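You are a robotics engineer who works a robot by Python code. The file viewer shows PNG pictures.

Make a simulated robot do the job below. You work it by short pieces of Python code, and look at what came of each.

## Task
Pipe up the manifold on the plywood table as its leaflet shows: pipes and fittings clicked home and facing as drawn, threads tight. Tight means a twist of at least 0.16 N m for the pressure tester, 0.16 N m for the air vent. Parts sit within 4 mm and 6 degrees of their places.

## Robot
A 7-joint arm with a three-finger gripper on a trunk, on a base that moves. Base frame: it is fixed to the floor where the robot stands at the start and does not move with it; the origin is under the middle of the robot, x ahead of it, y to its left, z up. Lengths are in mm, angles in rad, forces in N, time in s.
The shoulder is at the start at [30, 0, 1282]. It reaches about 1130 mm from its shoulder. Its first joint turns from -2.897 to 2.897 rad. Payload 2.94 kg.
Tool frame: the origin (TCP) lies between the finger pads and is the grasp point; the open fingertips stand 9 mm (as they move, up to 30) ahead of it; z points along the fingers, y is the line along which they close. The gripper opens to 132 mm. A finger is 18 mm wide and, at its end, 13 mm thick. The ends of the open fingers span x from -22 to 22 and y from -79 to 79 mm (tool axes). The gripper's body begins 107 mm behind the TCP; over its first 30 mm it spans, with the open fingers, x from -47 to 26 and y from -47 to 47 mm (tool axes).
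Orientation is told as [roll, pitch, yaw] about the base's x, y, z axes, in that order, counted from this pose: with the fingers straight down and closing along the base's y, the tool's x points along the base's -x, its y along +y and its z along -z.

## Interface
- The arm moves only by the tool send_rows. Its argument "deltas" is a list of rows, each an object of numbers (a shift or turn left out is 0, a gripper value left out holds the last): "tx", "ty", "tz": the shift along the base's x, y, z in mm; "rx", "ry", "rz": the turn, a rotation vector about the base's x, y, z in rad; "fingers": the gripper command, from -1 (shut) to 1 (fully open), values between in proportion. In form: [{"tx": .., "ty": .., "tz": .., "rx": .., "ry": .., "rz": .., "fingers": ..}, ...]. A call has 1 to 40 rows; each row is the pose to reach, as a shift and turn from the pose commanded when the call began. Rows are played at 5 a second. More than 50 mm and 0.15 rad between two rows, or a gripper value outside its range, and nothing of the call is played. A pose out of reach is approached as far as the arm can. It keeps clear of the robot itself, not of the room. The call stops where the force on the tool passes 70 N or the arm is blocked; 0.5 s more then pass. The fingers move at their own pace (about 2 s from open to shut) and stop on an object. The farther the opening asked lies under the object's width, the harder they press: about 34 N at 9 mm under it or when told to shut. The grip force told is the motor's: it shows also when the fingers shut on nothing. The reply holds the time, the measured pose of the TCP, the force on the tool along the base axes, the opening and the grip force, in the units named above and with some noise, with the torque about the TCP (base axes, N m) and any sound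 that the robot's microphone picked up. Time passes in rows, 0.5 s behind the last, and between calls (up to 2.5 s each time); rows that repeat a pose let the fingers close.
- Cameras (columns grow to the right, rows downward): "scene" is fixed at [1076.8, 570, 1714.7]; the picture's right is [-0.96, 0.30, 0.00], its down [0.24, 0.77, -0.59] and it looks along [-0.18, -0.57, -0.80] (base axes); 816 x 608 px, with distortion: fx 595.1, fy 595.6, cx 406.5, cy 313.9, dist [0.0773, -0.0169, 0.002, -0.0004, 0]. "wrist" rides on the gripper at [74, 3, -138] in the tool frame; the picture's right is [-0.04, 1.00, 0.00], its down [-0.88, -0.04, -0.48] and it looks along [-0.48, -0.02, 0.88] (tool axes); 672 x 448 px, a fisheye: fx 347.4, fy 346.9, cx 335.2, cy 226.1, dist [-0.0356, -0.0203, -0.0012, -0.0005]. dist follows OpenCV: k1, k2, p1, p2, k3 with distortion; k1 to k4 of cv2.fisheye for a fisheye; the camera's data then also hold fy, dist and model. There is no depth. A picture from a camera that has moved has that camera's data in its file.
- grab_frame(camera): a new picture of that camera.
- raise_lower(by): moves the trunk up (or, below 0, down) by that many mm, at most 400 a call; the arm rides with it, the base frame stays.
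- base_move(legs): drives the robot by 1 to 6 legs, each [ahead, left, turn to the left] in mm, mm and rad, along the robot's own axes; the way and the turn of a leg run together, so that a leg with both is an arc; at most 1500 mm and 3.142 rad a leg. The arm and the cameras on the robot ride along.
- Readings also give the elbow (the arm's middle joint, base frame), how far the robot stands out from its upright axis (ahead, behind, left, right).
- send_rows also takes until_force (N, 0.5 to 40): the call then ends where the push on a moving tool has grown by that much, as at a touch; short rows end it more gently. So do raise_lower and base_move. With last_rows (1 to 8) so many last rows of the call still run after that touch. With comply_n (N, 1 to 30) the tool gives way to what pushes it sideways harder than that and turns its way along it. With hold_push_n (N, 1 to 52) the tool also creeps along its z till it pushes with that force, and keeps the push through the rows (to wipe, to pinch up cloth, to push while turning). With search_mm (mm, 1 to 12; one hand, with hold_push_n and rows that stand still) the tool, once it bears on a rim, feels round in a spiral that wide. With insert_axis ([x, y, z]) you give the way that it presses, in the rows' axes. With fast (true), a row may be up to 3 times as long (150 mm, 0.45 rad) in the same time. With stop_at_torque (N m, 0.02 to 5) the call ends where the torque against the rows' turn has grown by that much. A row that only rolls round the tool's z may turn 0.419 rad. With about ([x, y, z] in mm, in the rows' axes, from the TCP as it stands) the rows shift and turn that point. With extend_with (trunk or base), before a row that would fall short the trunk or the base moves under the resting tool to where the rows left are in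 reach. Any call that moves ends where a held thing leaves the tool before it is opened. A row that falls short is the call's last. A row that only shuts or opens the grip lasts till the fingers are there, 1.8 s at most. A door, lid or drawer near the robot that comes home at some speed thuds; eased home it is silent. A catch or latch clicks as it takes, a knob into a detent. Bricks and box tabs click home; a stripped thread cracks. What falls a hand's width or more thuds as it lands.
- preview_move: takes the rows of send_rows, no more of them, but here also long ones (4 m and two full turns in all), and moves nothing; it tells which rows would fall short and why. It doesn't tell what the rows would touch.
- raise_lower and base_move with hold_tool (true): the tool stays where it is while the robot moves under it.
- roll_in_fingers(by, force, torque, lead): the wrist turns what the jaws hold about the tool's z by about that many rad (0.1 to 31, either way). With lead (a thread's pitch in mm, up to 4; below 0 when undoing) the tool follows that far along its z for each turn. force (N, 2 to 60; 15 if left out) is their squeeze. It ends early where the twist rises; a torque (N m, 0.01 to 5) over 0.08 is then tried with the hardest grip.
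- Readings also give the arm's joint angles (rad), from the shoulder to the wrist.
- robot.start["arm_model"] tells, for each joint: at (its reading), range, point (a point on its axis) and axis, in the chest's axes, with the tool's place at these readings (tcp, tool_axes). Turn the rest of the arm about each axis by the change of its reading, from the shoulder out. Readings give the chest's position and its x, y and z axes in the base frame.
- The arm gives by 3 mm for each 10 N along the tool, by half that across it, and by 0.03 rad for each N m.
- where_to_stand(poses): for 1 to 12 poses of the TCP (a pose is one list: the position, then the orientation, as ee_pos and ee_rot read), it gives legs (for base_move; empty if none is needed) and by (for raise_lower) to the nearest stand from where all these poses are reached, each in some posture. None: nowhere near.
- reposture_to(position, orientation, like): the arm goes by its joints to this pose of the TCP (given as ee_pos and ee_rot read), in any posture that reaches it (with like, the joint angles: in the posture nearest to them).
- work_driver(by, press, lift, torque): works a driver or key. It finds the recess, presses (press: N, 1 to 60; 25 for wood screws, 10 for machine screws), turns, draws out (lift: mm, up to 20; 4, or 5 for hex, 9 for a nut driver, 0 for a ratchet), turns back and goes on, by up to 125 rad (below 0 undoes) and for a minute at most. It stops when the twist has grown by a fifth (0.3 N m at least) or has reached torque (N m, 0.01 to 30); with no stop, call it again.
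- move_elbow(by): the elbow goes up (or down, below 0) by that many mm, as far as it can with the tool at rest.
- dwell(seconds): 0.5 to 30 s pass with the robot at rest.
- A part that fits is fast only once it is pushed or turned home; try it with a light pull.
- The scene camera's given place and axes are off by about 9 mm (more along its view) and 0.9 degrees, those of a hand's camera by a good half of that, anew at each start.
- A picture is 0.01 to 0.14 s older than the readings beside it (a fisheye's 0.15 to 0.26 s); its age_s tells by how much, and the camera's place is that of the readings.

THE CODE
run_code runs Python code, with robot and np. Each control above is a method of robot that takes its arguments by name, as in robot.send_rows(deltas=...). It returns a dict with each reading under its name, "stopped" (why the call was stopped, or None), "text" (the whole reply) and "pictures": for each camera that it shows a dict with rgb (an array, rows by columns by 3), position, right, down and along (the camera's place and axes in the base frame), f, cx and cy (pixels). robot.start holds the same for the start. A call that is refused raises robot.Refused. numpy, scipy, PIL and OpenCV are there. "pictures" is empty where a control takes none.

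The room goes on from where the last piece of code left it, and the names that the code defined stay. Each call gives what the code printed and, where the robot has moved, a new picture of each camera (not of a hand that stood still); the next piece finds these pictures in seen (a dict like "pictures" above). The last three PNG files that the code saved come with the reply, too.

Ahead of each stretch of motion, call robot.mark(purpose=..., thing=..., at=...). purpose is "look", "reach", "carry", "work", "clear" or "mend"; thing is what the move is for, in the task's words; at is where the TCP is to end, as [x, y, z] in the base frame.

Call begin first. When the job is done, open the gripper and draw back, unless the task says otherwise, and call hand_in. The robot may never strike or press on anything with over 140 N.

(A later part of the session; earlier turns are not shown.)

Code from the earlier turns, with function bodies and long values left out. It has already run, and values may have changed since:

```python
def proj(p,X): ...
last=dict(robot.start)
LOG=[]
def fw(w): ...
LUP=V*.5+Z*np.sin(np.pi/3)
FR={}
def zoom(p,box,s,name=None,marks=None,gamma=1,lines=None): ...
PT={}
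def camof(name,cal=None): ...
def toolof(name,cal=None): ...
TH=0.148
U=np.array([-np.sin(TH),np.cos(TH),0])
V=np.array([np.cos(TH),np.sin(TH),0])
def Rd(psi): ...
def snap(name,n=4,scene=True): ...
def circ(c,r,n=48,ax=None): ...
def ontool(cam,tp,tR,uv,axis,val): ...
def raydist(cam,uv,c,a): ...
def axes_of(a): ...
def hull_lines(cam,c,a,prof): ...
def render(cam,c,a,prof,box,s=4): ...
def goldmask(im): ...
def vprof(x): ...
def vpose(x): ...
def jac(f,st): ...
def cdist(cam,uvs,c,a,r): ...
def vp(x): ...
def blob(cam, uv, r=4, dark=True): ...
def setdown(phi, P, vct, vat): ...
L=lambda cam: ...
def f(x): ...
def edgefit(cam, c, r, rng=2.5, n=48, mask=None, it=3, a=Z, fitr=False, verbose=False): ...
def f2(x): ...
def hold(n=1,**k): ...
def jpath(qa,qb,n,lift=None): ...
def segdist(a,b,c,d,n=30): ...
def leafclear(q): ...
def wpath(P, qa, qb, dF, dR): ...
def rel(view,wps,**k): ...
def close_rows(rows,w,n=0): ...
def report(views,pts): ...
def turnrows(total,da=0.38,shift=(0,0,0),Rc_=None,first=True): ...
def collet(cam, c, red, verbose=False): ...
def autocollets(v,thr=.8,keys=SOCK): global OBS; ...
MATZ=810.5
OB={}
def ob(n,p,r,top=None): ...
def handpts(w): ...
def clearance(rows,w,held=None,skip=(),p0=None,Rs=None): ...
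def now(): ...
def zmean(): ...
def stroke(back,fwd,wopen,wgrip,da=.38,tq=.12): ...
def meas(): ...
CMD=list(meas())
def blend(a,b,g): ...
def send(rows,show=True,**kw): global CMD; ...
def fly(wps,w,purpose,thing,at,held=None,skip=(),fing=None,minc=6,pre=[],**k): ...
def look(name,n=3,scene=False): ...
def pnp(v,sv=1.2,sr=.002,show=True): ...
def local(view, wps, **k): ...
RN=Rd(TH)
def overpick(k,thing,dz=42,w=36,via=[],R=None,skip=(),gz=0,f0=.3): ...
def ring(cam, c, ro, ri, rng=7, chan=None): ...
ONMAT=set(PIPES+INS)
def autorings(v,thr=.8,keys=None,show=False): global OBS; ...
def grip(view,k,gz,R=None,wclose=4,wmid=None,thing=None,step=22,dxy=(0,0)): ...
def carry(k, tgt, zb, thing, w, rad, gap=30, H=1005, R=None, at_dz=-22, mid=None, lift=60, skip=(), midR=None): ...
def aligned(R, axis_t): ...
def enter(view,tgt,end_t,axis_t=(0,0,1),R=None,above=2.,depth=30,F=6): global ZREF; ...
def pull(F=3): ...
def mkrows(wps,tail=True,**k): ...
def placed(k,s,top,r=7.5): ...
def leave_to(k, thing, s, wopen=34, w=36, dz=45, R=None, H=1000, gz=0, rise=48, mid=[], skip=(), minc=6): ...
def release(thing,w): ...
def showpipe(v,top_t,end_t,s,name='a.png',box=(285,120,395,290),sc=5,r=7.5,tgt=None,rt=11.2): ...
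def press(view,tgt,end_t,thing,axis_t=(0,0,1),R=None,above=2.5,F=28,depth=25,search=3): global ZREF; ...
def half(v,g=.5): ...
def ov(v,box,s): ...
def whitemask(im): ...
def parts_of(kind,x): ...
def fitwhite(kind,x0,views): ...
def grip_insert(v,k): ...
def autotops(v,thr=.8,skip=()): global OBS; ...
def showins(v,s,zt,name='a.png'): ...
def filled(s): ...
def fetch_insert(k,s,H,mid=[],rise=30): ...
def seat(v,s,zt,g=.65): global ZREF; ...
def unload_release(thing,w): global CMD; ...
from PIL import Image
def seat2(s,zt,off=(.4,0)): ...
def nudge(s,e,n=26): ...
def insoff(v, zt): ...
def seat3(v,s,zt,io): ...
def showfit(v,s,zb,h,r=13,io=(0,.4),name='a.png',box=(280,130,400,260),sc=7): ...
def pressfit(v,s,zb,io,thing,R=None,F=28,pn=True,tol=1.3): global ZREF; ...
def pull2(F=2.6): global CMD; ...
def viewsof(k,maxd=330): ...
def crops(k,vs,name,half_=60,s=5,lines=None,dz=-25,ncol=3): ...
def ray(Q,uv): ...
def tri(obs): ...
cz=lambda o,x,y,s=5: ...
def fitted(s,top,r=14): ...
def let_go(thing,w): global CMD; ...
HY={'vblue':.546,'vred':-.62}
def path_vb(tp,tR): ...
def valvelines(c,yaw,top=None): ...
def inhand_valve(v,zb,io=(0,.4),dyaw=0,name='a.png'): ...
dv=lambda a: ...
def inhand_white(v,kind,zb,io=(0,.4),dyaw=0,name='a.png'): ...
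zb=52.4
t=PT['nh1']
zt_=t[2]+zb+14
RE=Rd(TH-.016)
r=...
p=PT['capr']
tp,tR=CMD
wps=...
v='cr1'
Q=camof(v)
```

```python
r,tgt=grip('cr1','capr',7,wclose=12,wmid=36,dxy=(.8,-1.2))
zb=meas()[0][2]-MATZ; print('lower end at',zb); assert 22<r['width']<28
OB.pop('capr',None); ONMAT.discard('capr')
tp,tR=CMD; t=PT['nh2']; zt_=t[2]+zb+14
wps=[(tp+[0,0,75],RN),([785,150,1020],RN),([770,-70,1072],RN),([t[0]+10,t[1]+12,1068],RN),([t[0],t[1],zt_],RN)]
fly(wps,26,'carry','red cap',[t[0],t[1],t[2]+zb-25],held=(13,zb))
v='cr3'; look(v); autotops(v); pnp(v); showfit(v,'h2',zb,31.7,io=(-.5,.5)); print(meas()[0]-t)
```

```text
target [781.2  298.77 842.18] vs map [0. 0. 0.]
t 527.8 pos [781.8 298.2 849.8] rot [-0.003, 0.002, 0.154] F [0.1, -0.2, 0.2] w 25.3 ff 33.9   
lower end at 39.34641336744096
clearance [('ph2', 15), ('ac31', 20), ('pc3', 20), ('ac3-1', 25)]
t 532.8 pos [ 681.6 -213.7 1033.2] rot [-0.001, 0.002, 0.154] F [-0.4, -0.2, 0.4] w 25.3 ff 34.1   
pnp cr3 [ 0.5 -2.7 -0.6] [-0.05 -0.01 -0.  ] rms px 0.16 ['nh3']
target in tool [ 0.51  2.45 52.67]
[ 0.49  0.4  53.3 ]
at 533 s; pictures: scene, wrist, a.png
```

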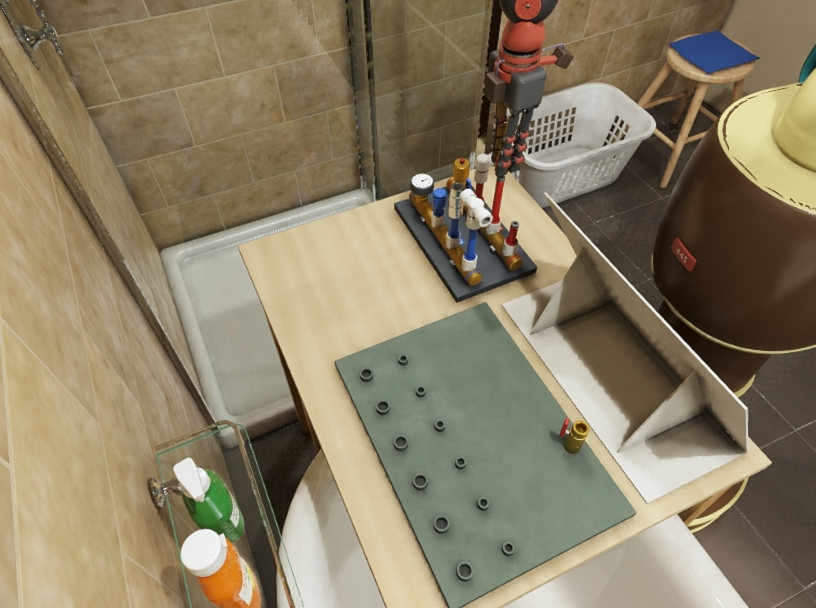

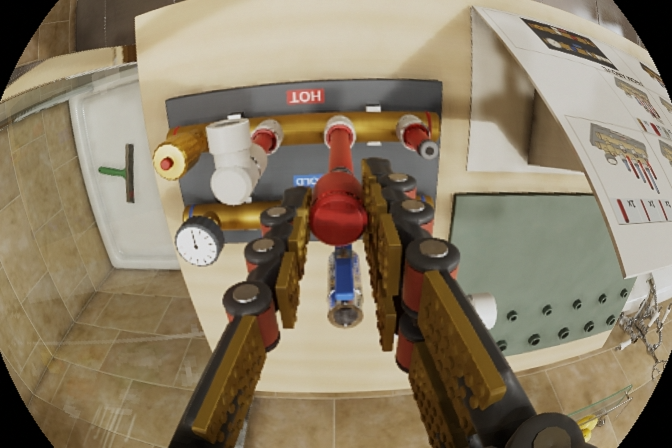

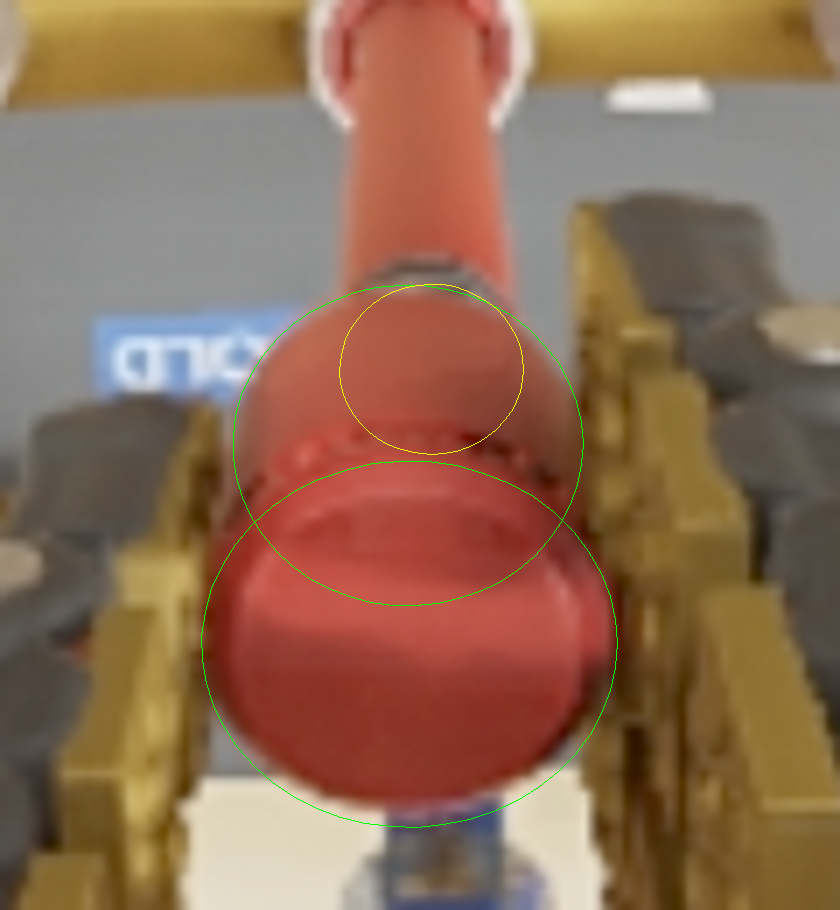

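```python
r,d=pressfit('cr4','h2',zb,(0,.4),'red cap',F=30)
if 'snap' in str(r.get('heard','')): r=pull2()
look('cr5'); zoom(FR['cr5'],(280,130,400,260),6,'a.png',gamma=.7)
print([ (k,PT[k].round(1)) for k in PT if k.startswith('top') or k.startswith('bot')], LUP)
```

```text
pnp cr4 [-0.2 -0.8 -0.3] [-0.02  0.    0.  ] rms px 0.02 ['nh3']
left over [-0.57  0.73 -0.23] [-0.85  1.04 -2.94]
t 537.8 pos [ 682.  -213.2  994.6] rot [0.002, 0.006, 0.145] F [-3.2, 2.2, 3.6] w 25.3 ff 33.8 {'mean force': [-0.64, 0.61, 4.29], 'the tool went since the first touch': [0.6, 0.3, -0.8], 'heard': 'snap'} ['heard: snap'] stopped in row 4: it sank and bears again, or is held from two sides; the commanded pose is now the measured one
   depth 24.6 off [0.3 0.8]
pull: mean force [0.21, 2.95, -3.46] force [0.8, 2.9, -3.9] asked 2.0 rose 1.0 
[('topL', array([ 611.7,  347. , 1065.9])), ('topR', array([ 676. ,  -68.6, 1065.9]))] [0.49 0.07 0.87]
at 539 s; pictures: scene, wrist, a.png
```

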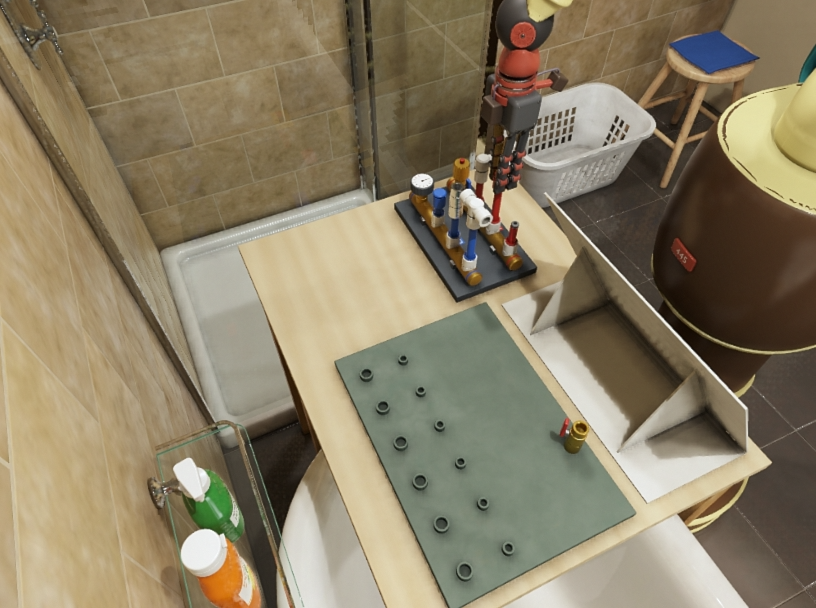

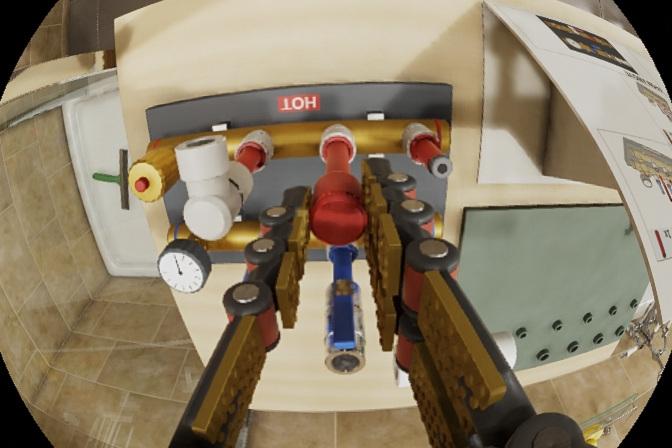

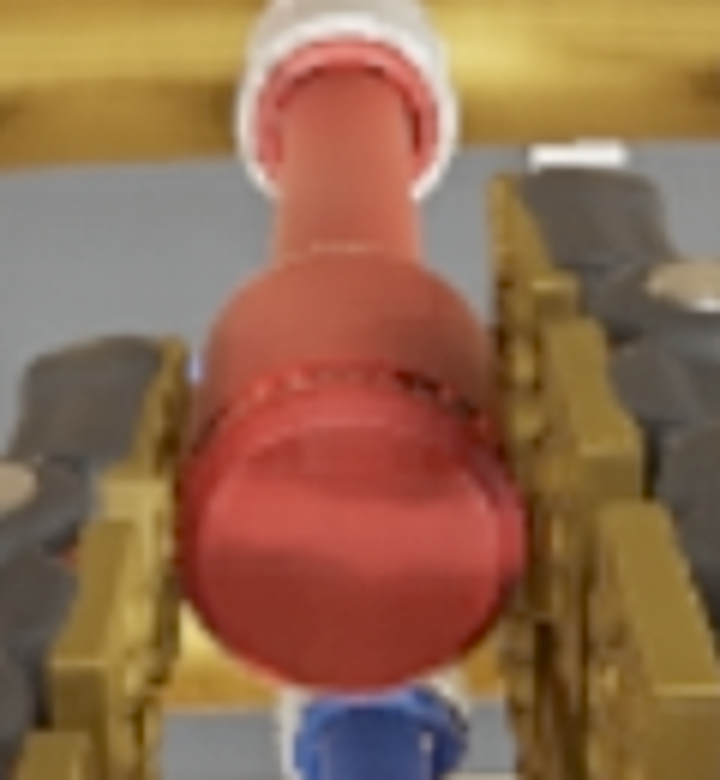

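```python
fitted('h2',988,13)
ps=HY['vred']+np.pi; p=PT['vred']
def path_vr(tp,tR): return [(tp+[0,0,52],tR),([715,-175,1068],Rd(.45)),([785,-60,1066],Rd(1.2)),([765,150,1010],Rd(2.1)),([p[0]+4,p[1]-10,955],Rd(ps-.03)),([p[0],p[1],p[2]+45],Rd(ps))]
tp,tR=meas(); rows=mkrows(path_vr(tp,tR),p0=tp,Rs=tR,astep=.14); print(len(rows)); c=clearance(rows,41,None,('h2',),tp,tR)
print('at the grip:'); clearance([dict(tz=-47)],41,None,('vred','vredh'),p+[0,0,45],Rd(ps))
assert c>5
let_go('red cap',41)
fly(path_vr(*CMD),41,'reach','red valve',p+[0,0,-2],skip=('h2',),minc=4)
v='vr1'; look(v); Q=camof(v)
zoom(Q,(280,90,400,230),7,'a.png',gamma=.8,lines=[proj(Q,L) for L in valvelines(p,HY['vred'])]); print(last['joint angles'])
```

```text
23
clearance [('ph2', 7), ('vred', 18), ('vredh', 18), ('ph1', 19)]
at the grip:
clearance [('leaflet', 20), ('ac31', 270), ('pc3', 295), ('c3', 314)]
opened 41.0 [0.2, 0.1, -0.1] 
clearance [('ph2', 7), ('vred', 18), ('vredh', 18), ('ph1', 18)]
t 546.2 pos [725.2 243.  923.3] rot [0.006, 0.003, 2.523] F [-0.2, -0.4, 0.7] w 41.0 ff 0.0   
[-0.469, 0.426, 0.714, 1.534, -0.01, 0.464, -2.047]
at 546 s; pictures: scene, wrist, a.png
```

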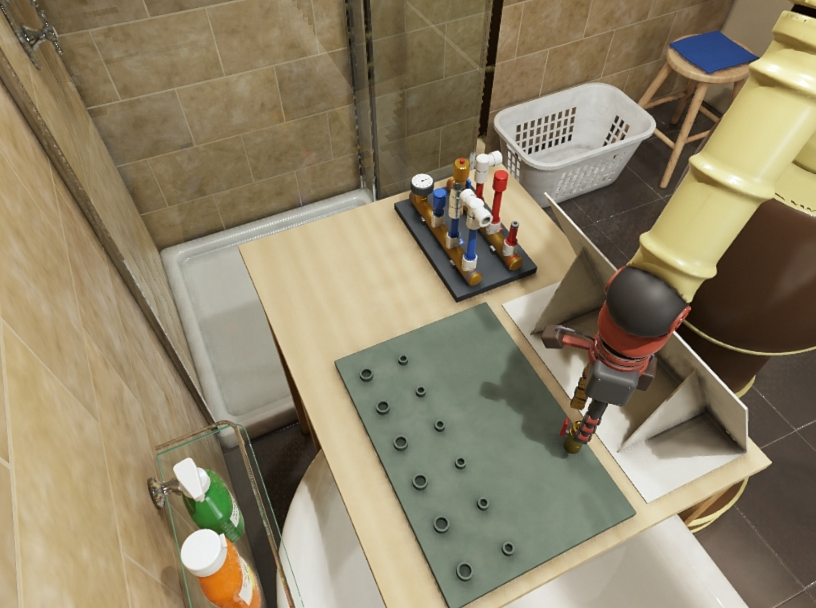

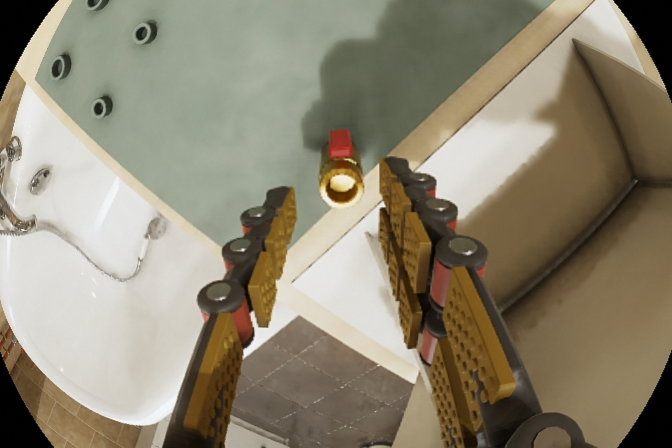

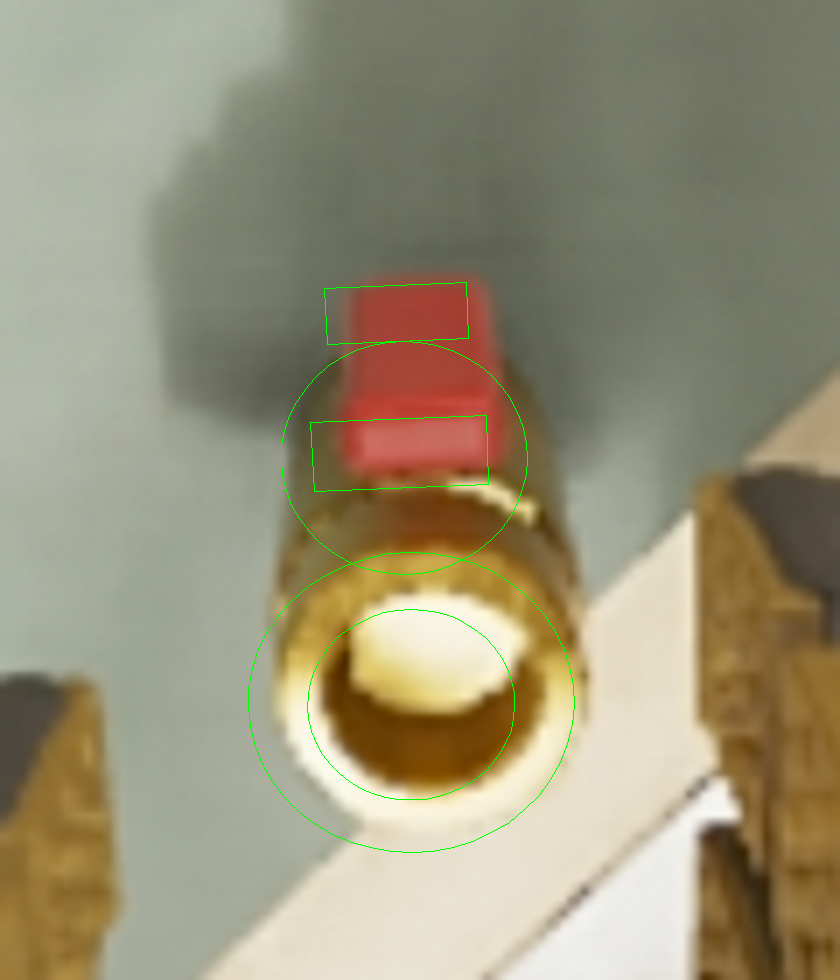

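```python
dd=Rd(ps)@[.8,1.0,0]
r,tgt=grip('vr1','vred',-1,R=Rd(ps),wclose=12,wmid=36,dxy=dd[:2])
zb=meas()[0][2]-MATZ; print('lower end at',zb)
look('vr2'); inhand_valve('vr2',zb)
```

```text
target [723.3 243.1 876.4] vs map [0. 0. 0.]
t 548.5 pos [722.9 241.7 876.1] rot [-0.006, -0.004, 2.523] F [0.3, 0.5, 0.2] w 25.2 ff 33.5   
lower end at 65.6401094863295
at 549 s; pictures: scene, wrist, a.png
```

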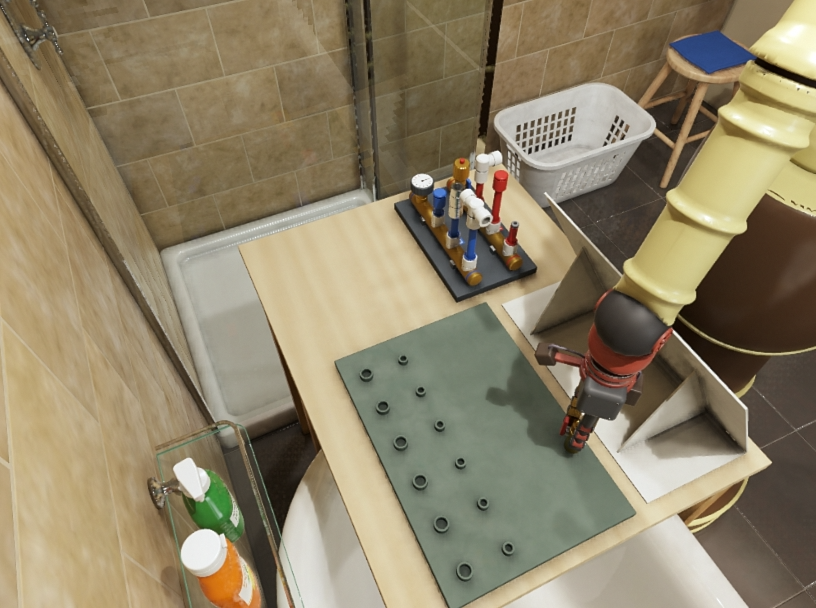

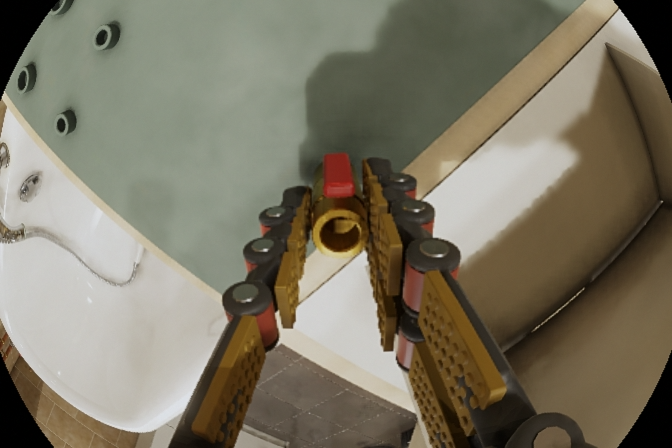

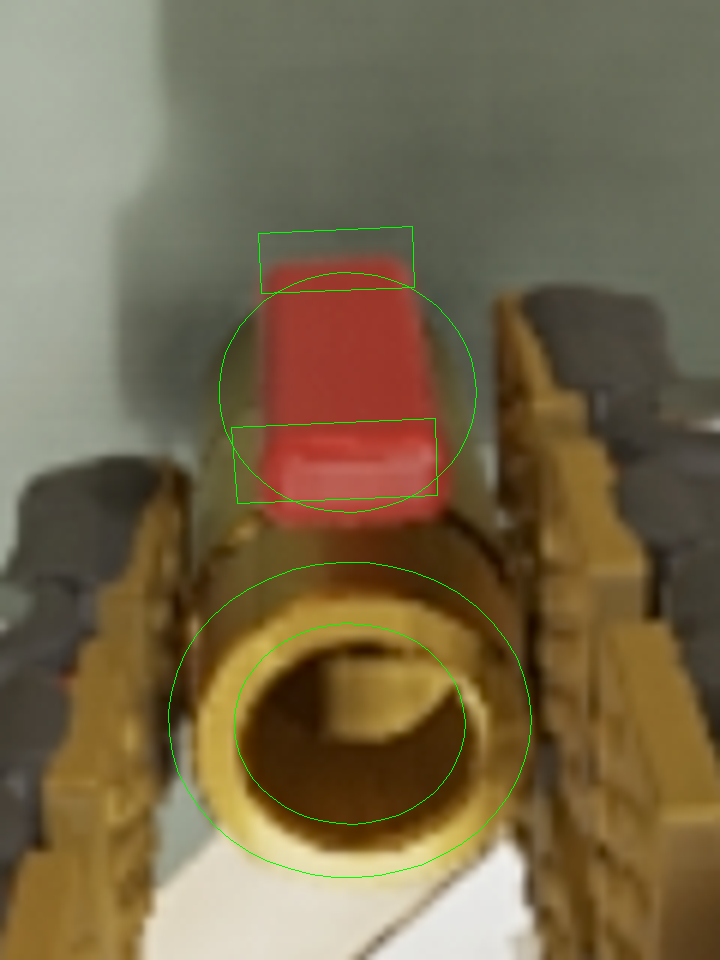

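```python
OB.pop('vred',None); OB.pop('vredh',None); ONMAT.discard('vred'); zb=65.3
tp,tR=CMD; t=PT['nh3']; zt_=t[2]+zb+14
wps=[(tp+[6,0,55],tR),([775,170,1020],Rd(ps-.55)),([785,-30,1098],Rd(.9)),([t[0]+25,t[1]+8,1100],Rd(TH+.06)),([t[0],t[1],1060],RN),([t[0],t[1],zt_],RN)]
fly(wps,26,'carry','red valve',[t[0],t[1],t[2]+zb-25],held=(14,zb),minc=8)
v='vr3'; look(v); print(meas()[0]-t); inhand_valve(v,zb,io=(-1,.6))
```

```text
clearance [('ph3', 15), ('leaflet', 20), ('ph2', 21), ('ac31', 23)]
t 554.6 pos [ 672.3 -149.2  998.9] rot [0.0, 0.001, 0.147] F [0.3, -0.4, -1.9] w 25.2 ff 33.4   
[ 0.83  0.57 78.99]
at 555 s; pictures: scene, wrist, a.png
```

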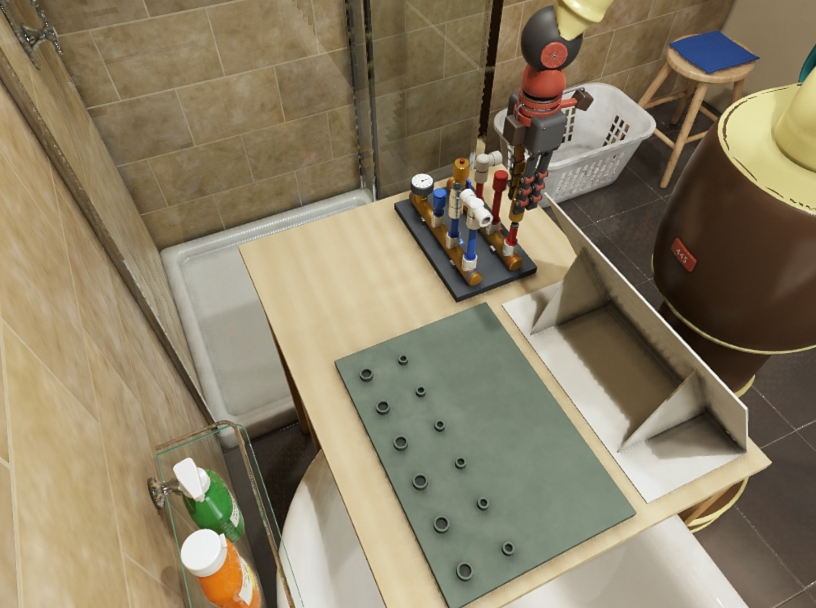

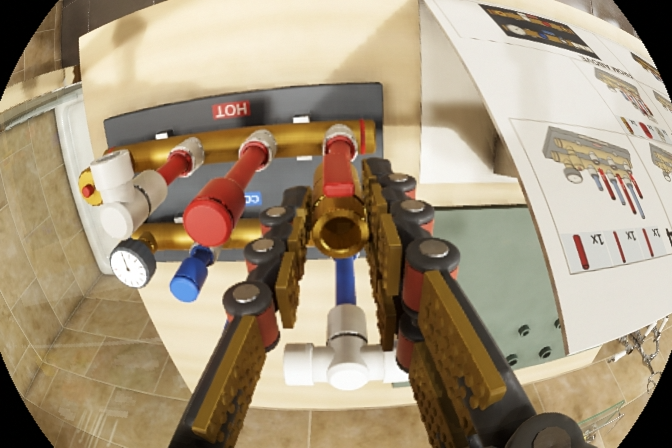

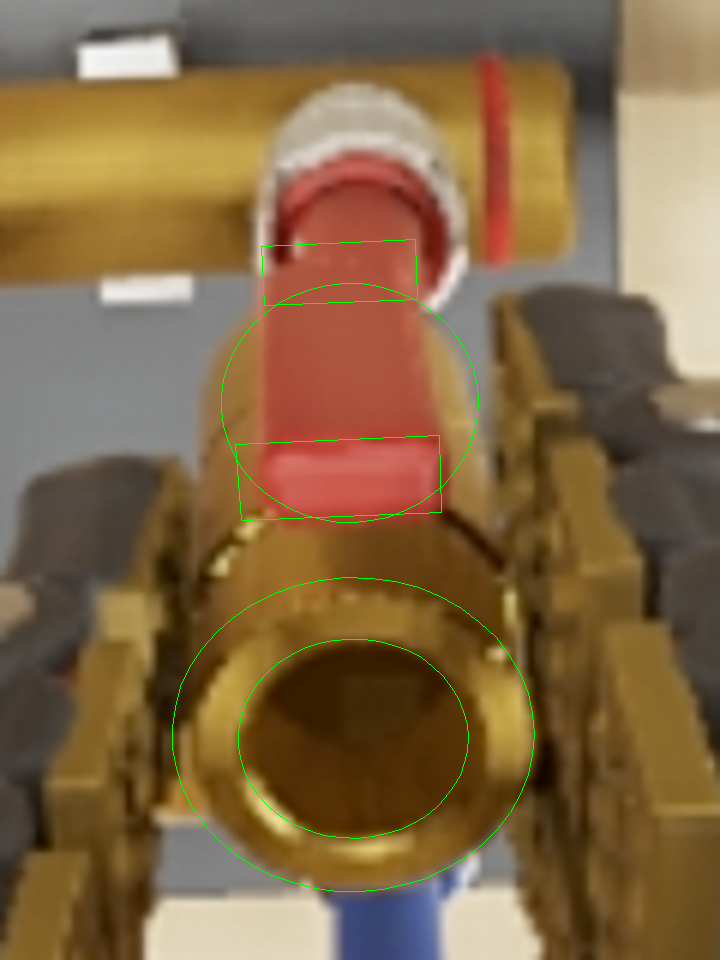

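```python
RV=aligned(Rd(TH+.028),np.array([0,-.026,1.]))
r,d=pressfit('vr4','h3',zb,(-1.1,-.5),'red valve',R=RV,F=30,pn=False)
if 'snap' in str(r.get('heard','')): r=pull2()
look('vr5'); inhand_valve('vr5',zb,io=(-1,.6))
```

```text
t 560.0 pos [ 672.6 -150.6  959.4] rot [0.027, 0.008, 0.171] F [-2.6, 0.1, 3.2] w 25.2 ff 33.8 {'mean force': [-0.43, 0.19, 3.68], 'the tool went since the first touch': [1.0, 0.0, -0.9], 'heard': 'snap'} ['heard: snap'] stopped in row 4: it sank and bears again, or is held from two sides; the commanded pose is now the measured one
   depth 25.8 off [1.5 0.1]
pull: mean force [-1.25, 0.33, -6.99] force [-1.1, 0.4, -7.2] asked 1.8 rose 0.1
at 561 s; pictures: scene, wrist, a.png
```

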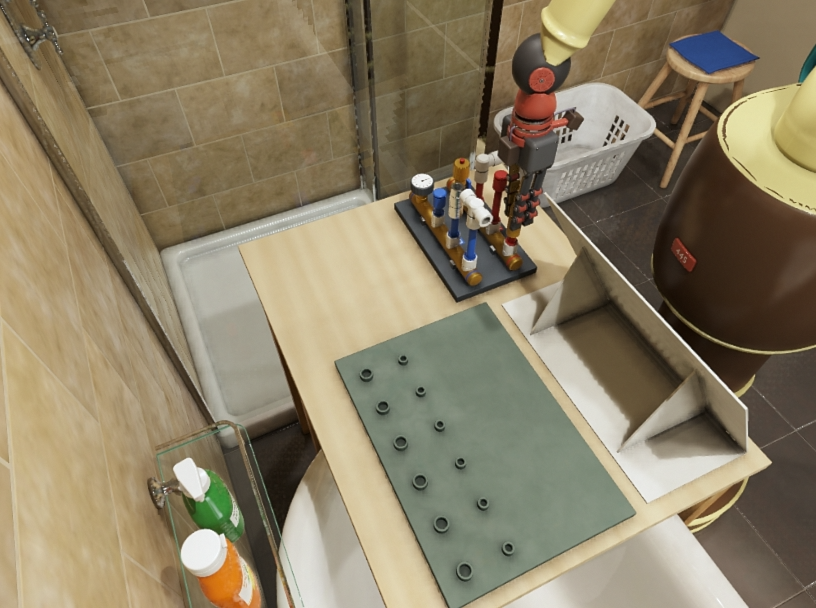

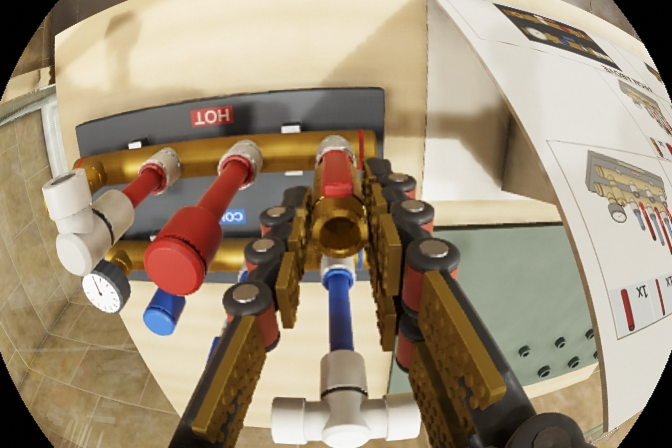

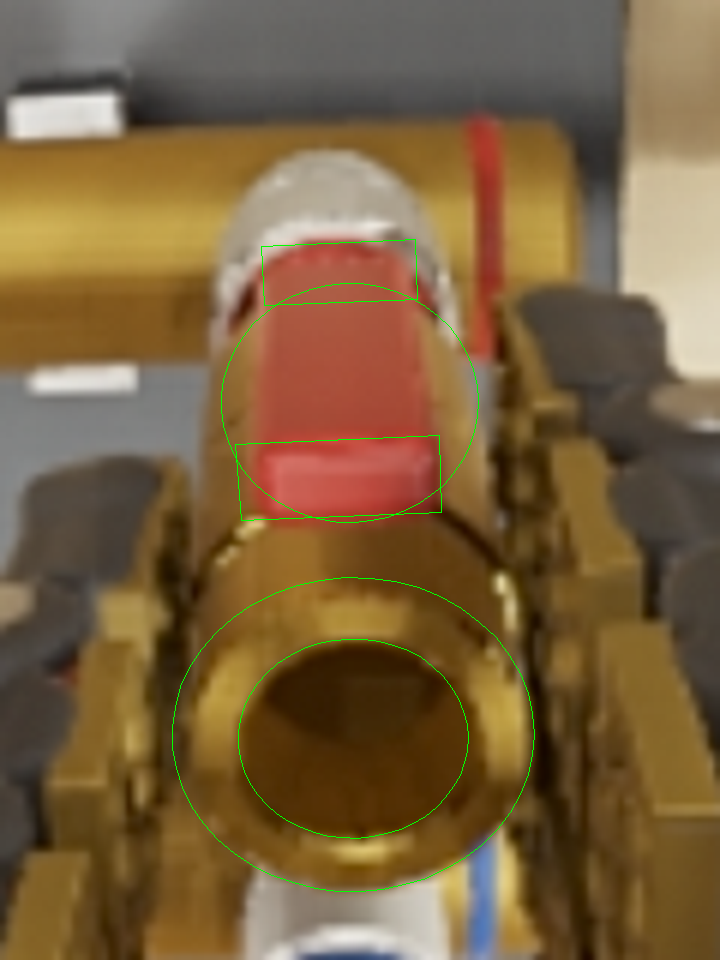

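```python
fitted('h3',961,13); ob('hh3',PT['h3']-22*V,7,967)
robot.mark(purpose='clear',thing='red valve',at=[715,-215,1125])
r=send([dict(tz=-1.6),dict(tz=-1.6,fingers=fw(39))],show=False); CMD=list(meas()); print(r['width'],r['force'],r.get('heard',''))
tp,tR=CMD
wps=[(tp+[0,0,70],tR),([680,-165,1085],RN),([715,-215,1125],RN)]
rows=mkrows(wps,p0=tp,Rs=tR,astep=.14); clearance(rows,39,None,('h3',),tp,tR)
for q in rows:
    if q['tz']>125: q['fingers']=1.0
clearance([dict(tz=40,tx=35,ty=-50)],132,None,(),np.array([680,-165,1085.]),RN)
rows=rows+[dict(rows[-1])]
r=send(rows)
look('fin',n=8,scene=True)
zoom(FR['fin'],(170,30,520,260),4.5,'a.png',gamma=.8); zoom(FR['sfin'],(385,130,555,305),7,'b.png')
```

```text
39.4 [0.7, -0.7, 0.2] 
clearance [('ph3', 5), ('hh3', 10), ('ph2', 10), ('leaflet', 31)]
clearance [('leaflet', 35), ('ac31', 71), ('pc3', 77), ('ac3-1', 85)]
t 564.8 pos [ 715.9 -214.9 1123.9] rot [0.005, -0.002, 0.15] F [-0.3, 0.6, 0.4] w 128.4 ff 0.1
at 565 s; pictures: scene, wrist, a.png, b.png
```

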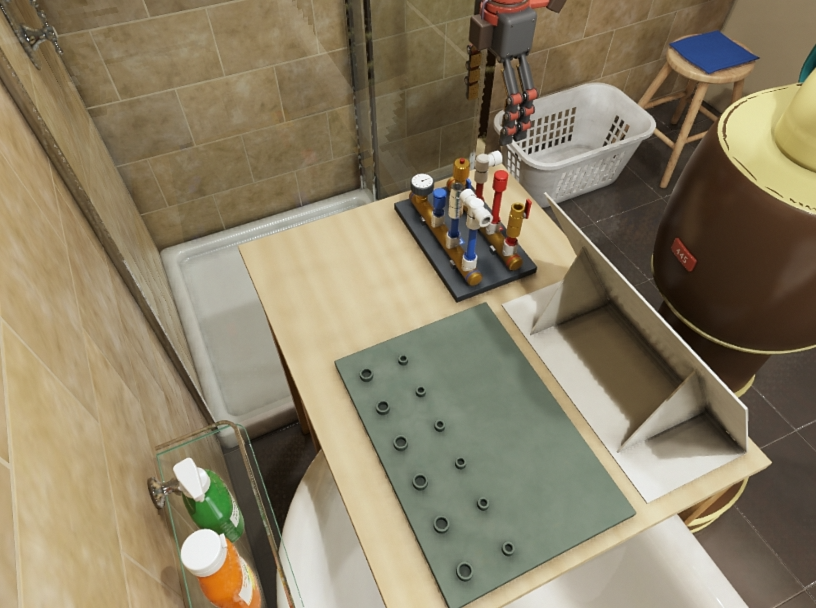

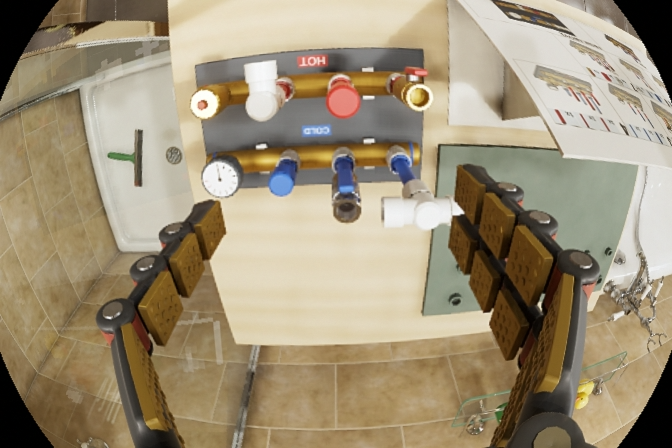

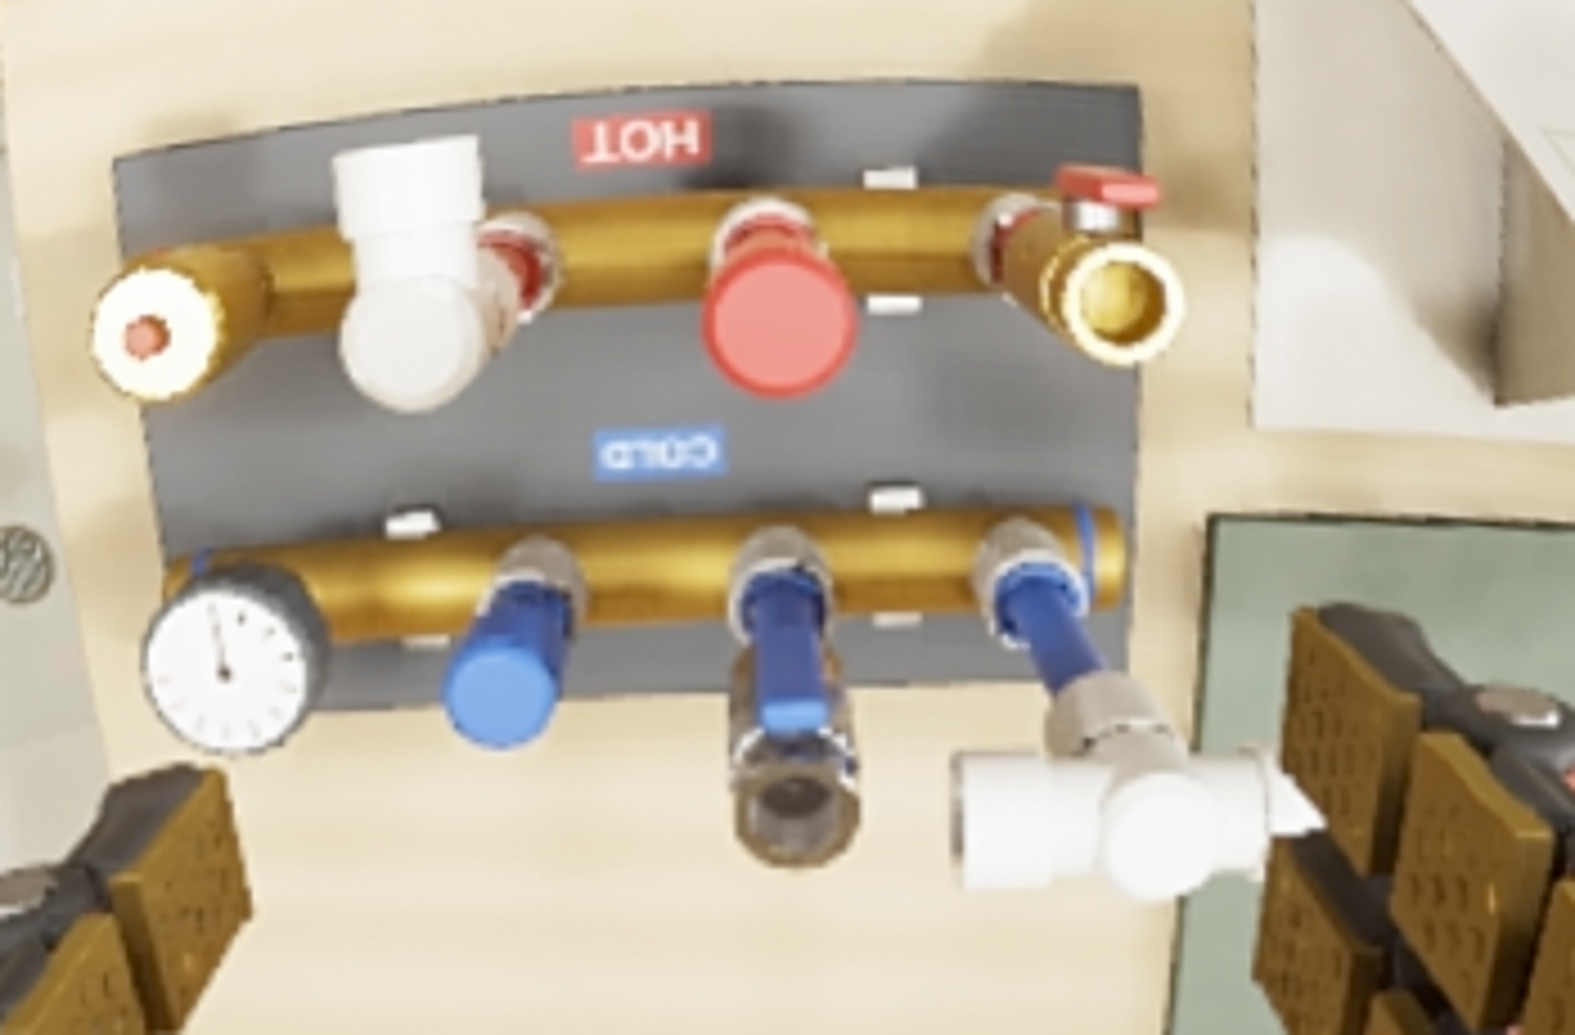

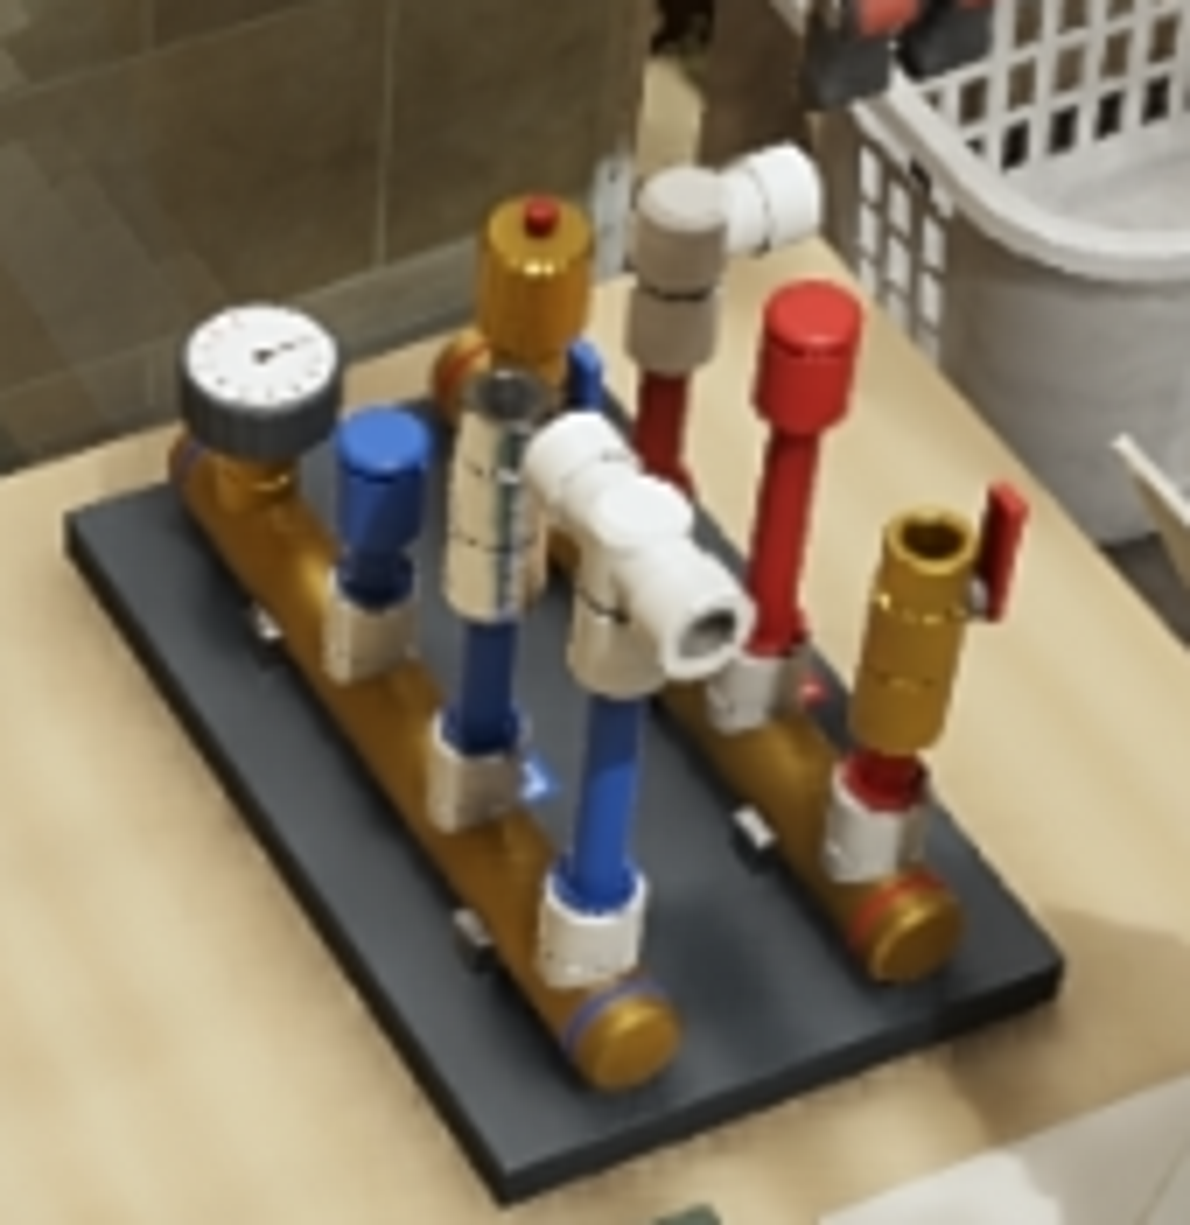

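```python
def ideal(Q):
    L=[]; bz=lambda s:np.r_[PT[s][:2],PT['n'+s][2]-25]
    for s in ('c1','h2'): L+=[proj(Q,circ(bz(s)+[0,0,h],12.8)) for h in (0,32)]
    for s in ('c2','h3'): L+=[proj(Q,x) for x in valvelines(bz(s)+[0,0,66],TH+np.pi)]
    for s,ds in (('c3',(U,-U)),('h1',(-V,))):
        L+=[proj(Q,circ(bz(s)+[0,0,h],12.7)) for h in (0,53.5)]
        for d in ds: L+=hull_lines(Q,bz(s)+[0,0,43],d,[(21,12.7),(35.6,12.7)])
    L+=[proj(Q,circ(PT[s],12.5)) for s in ('c1','c2','c3','h1','h2','h3')]
    return L
Q=camof('fin'); zoom(Q,(220,45,480,240),6.5,'a.png',gamma=1.1,lines=ideal(Q))
try:
    S_=camof('sfin')
except Exception as e:
    print('scene cam',e); S_=None
if S_ is not None: zoom(S_,(400,140,545,290),8,'b.png',lines=ideal(S_))
a=zoom(FR['S'] if 'S' in FR else FR['SC'],(0,0,816,608),1.1); b=zoom(FR['sfin'],(0,0,816,608),1.1)
M=Image.new('RGB',(a.width*2,a.height)); M.paste(a,(0,0)); M.paste(b,(a.width,0)); M.save('c.png')
for l in LOG:
    if 'roll' in l.get('text','') or 'twist' in l.get('text',''): print(l['time'],[x for x in l['text'].splitlines() if 'roll' in x or 'twist' in x or 'heard' in x])
```

```text
120.6 ['fingers rolled: 13.299', 'stopped: the twist at the wrist rose to the torque asked for']
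182.5 ['fingers rolled: 2.304', 'stopped: the twist at the wrist rose to the torque asked for']
at 565 s; pictures: a.png, b.png, c.png
```

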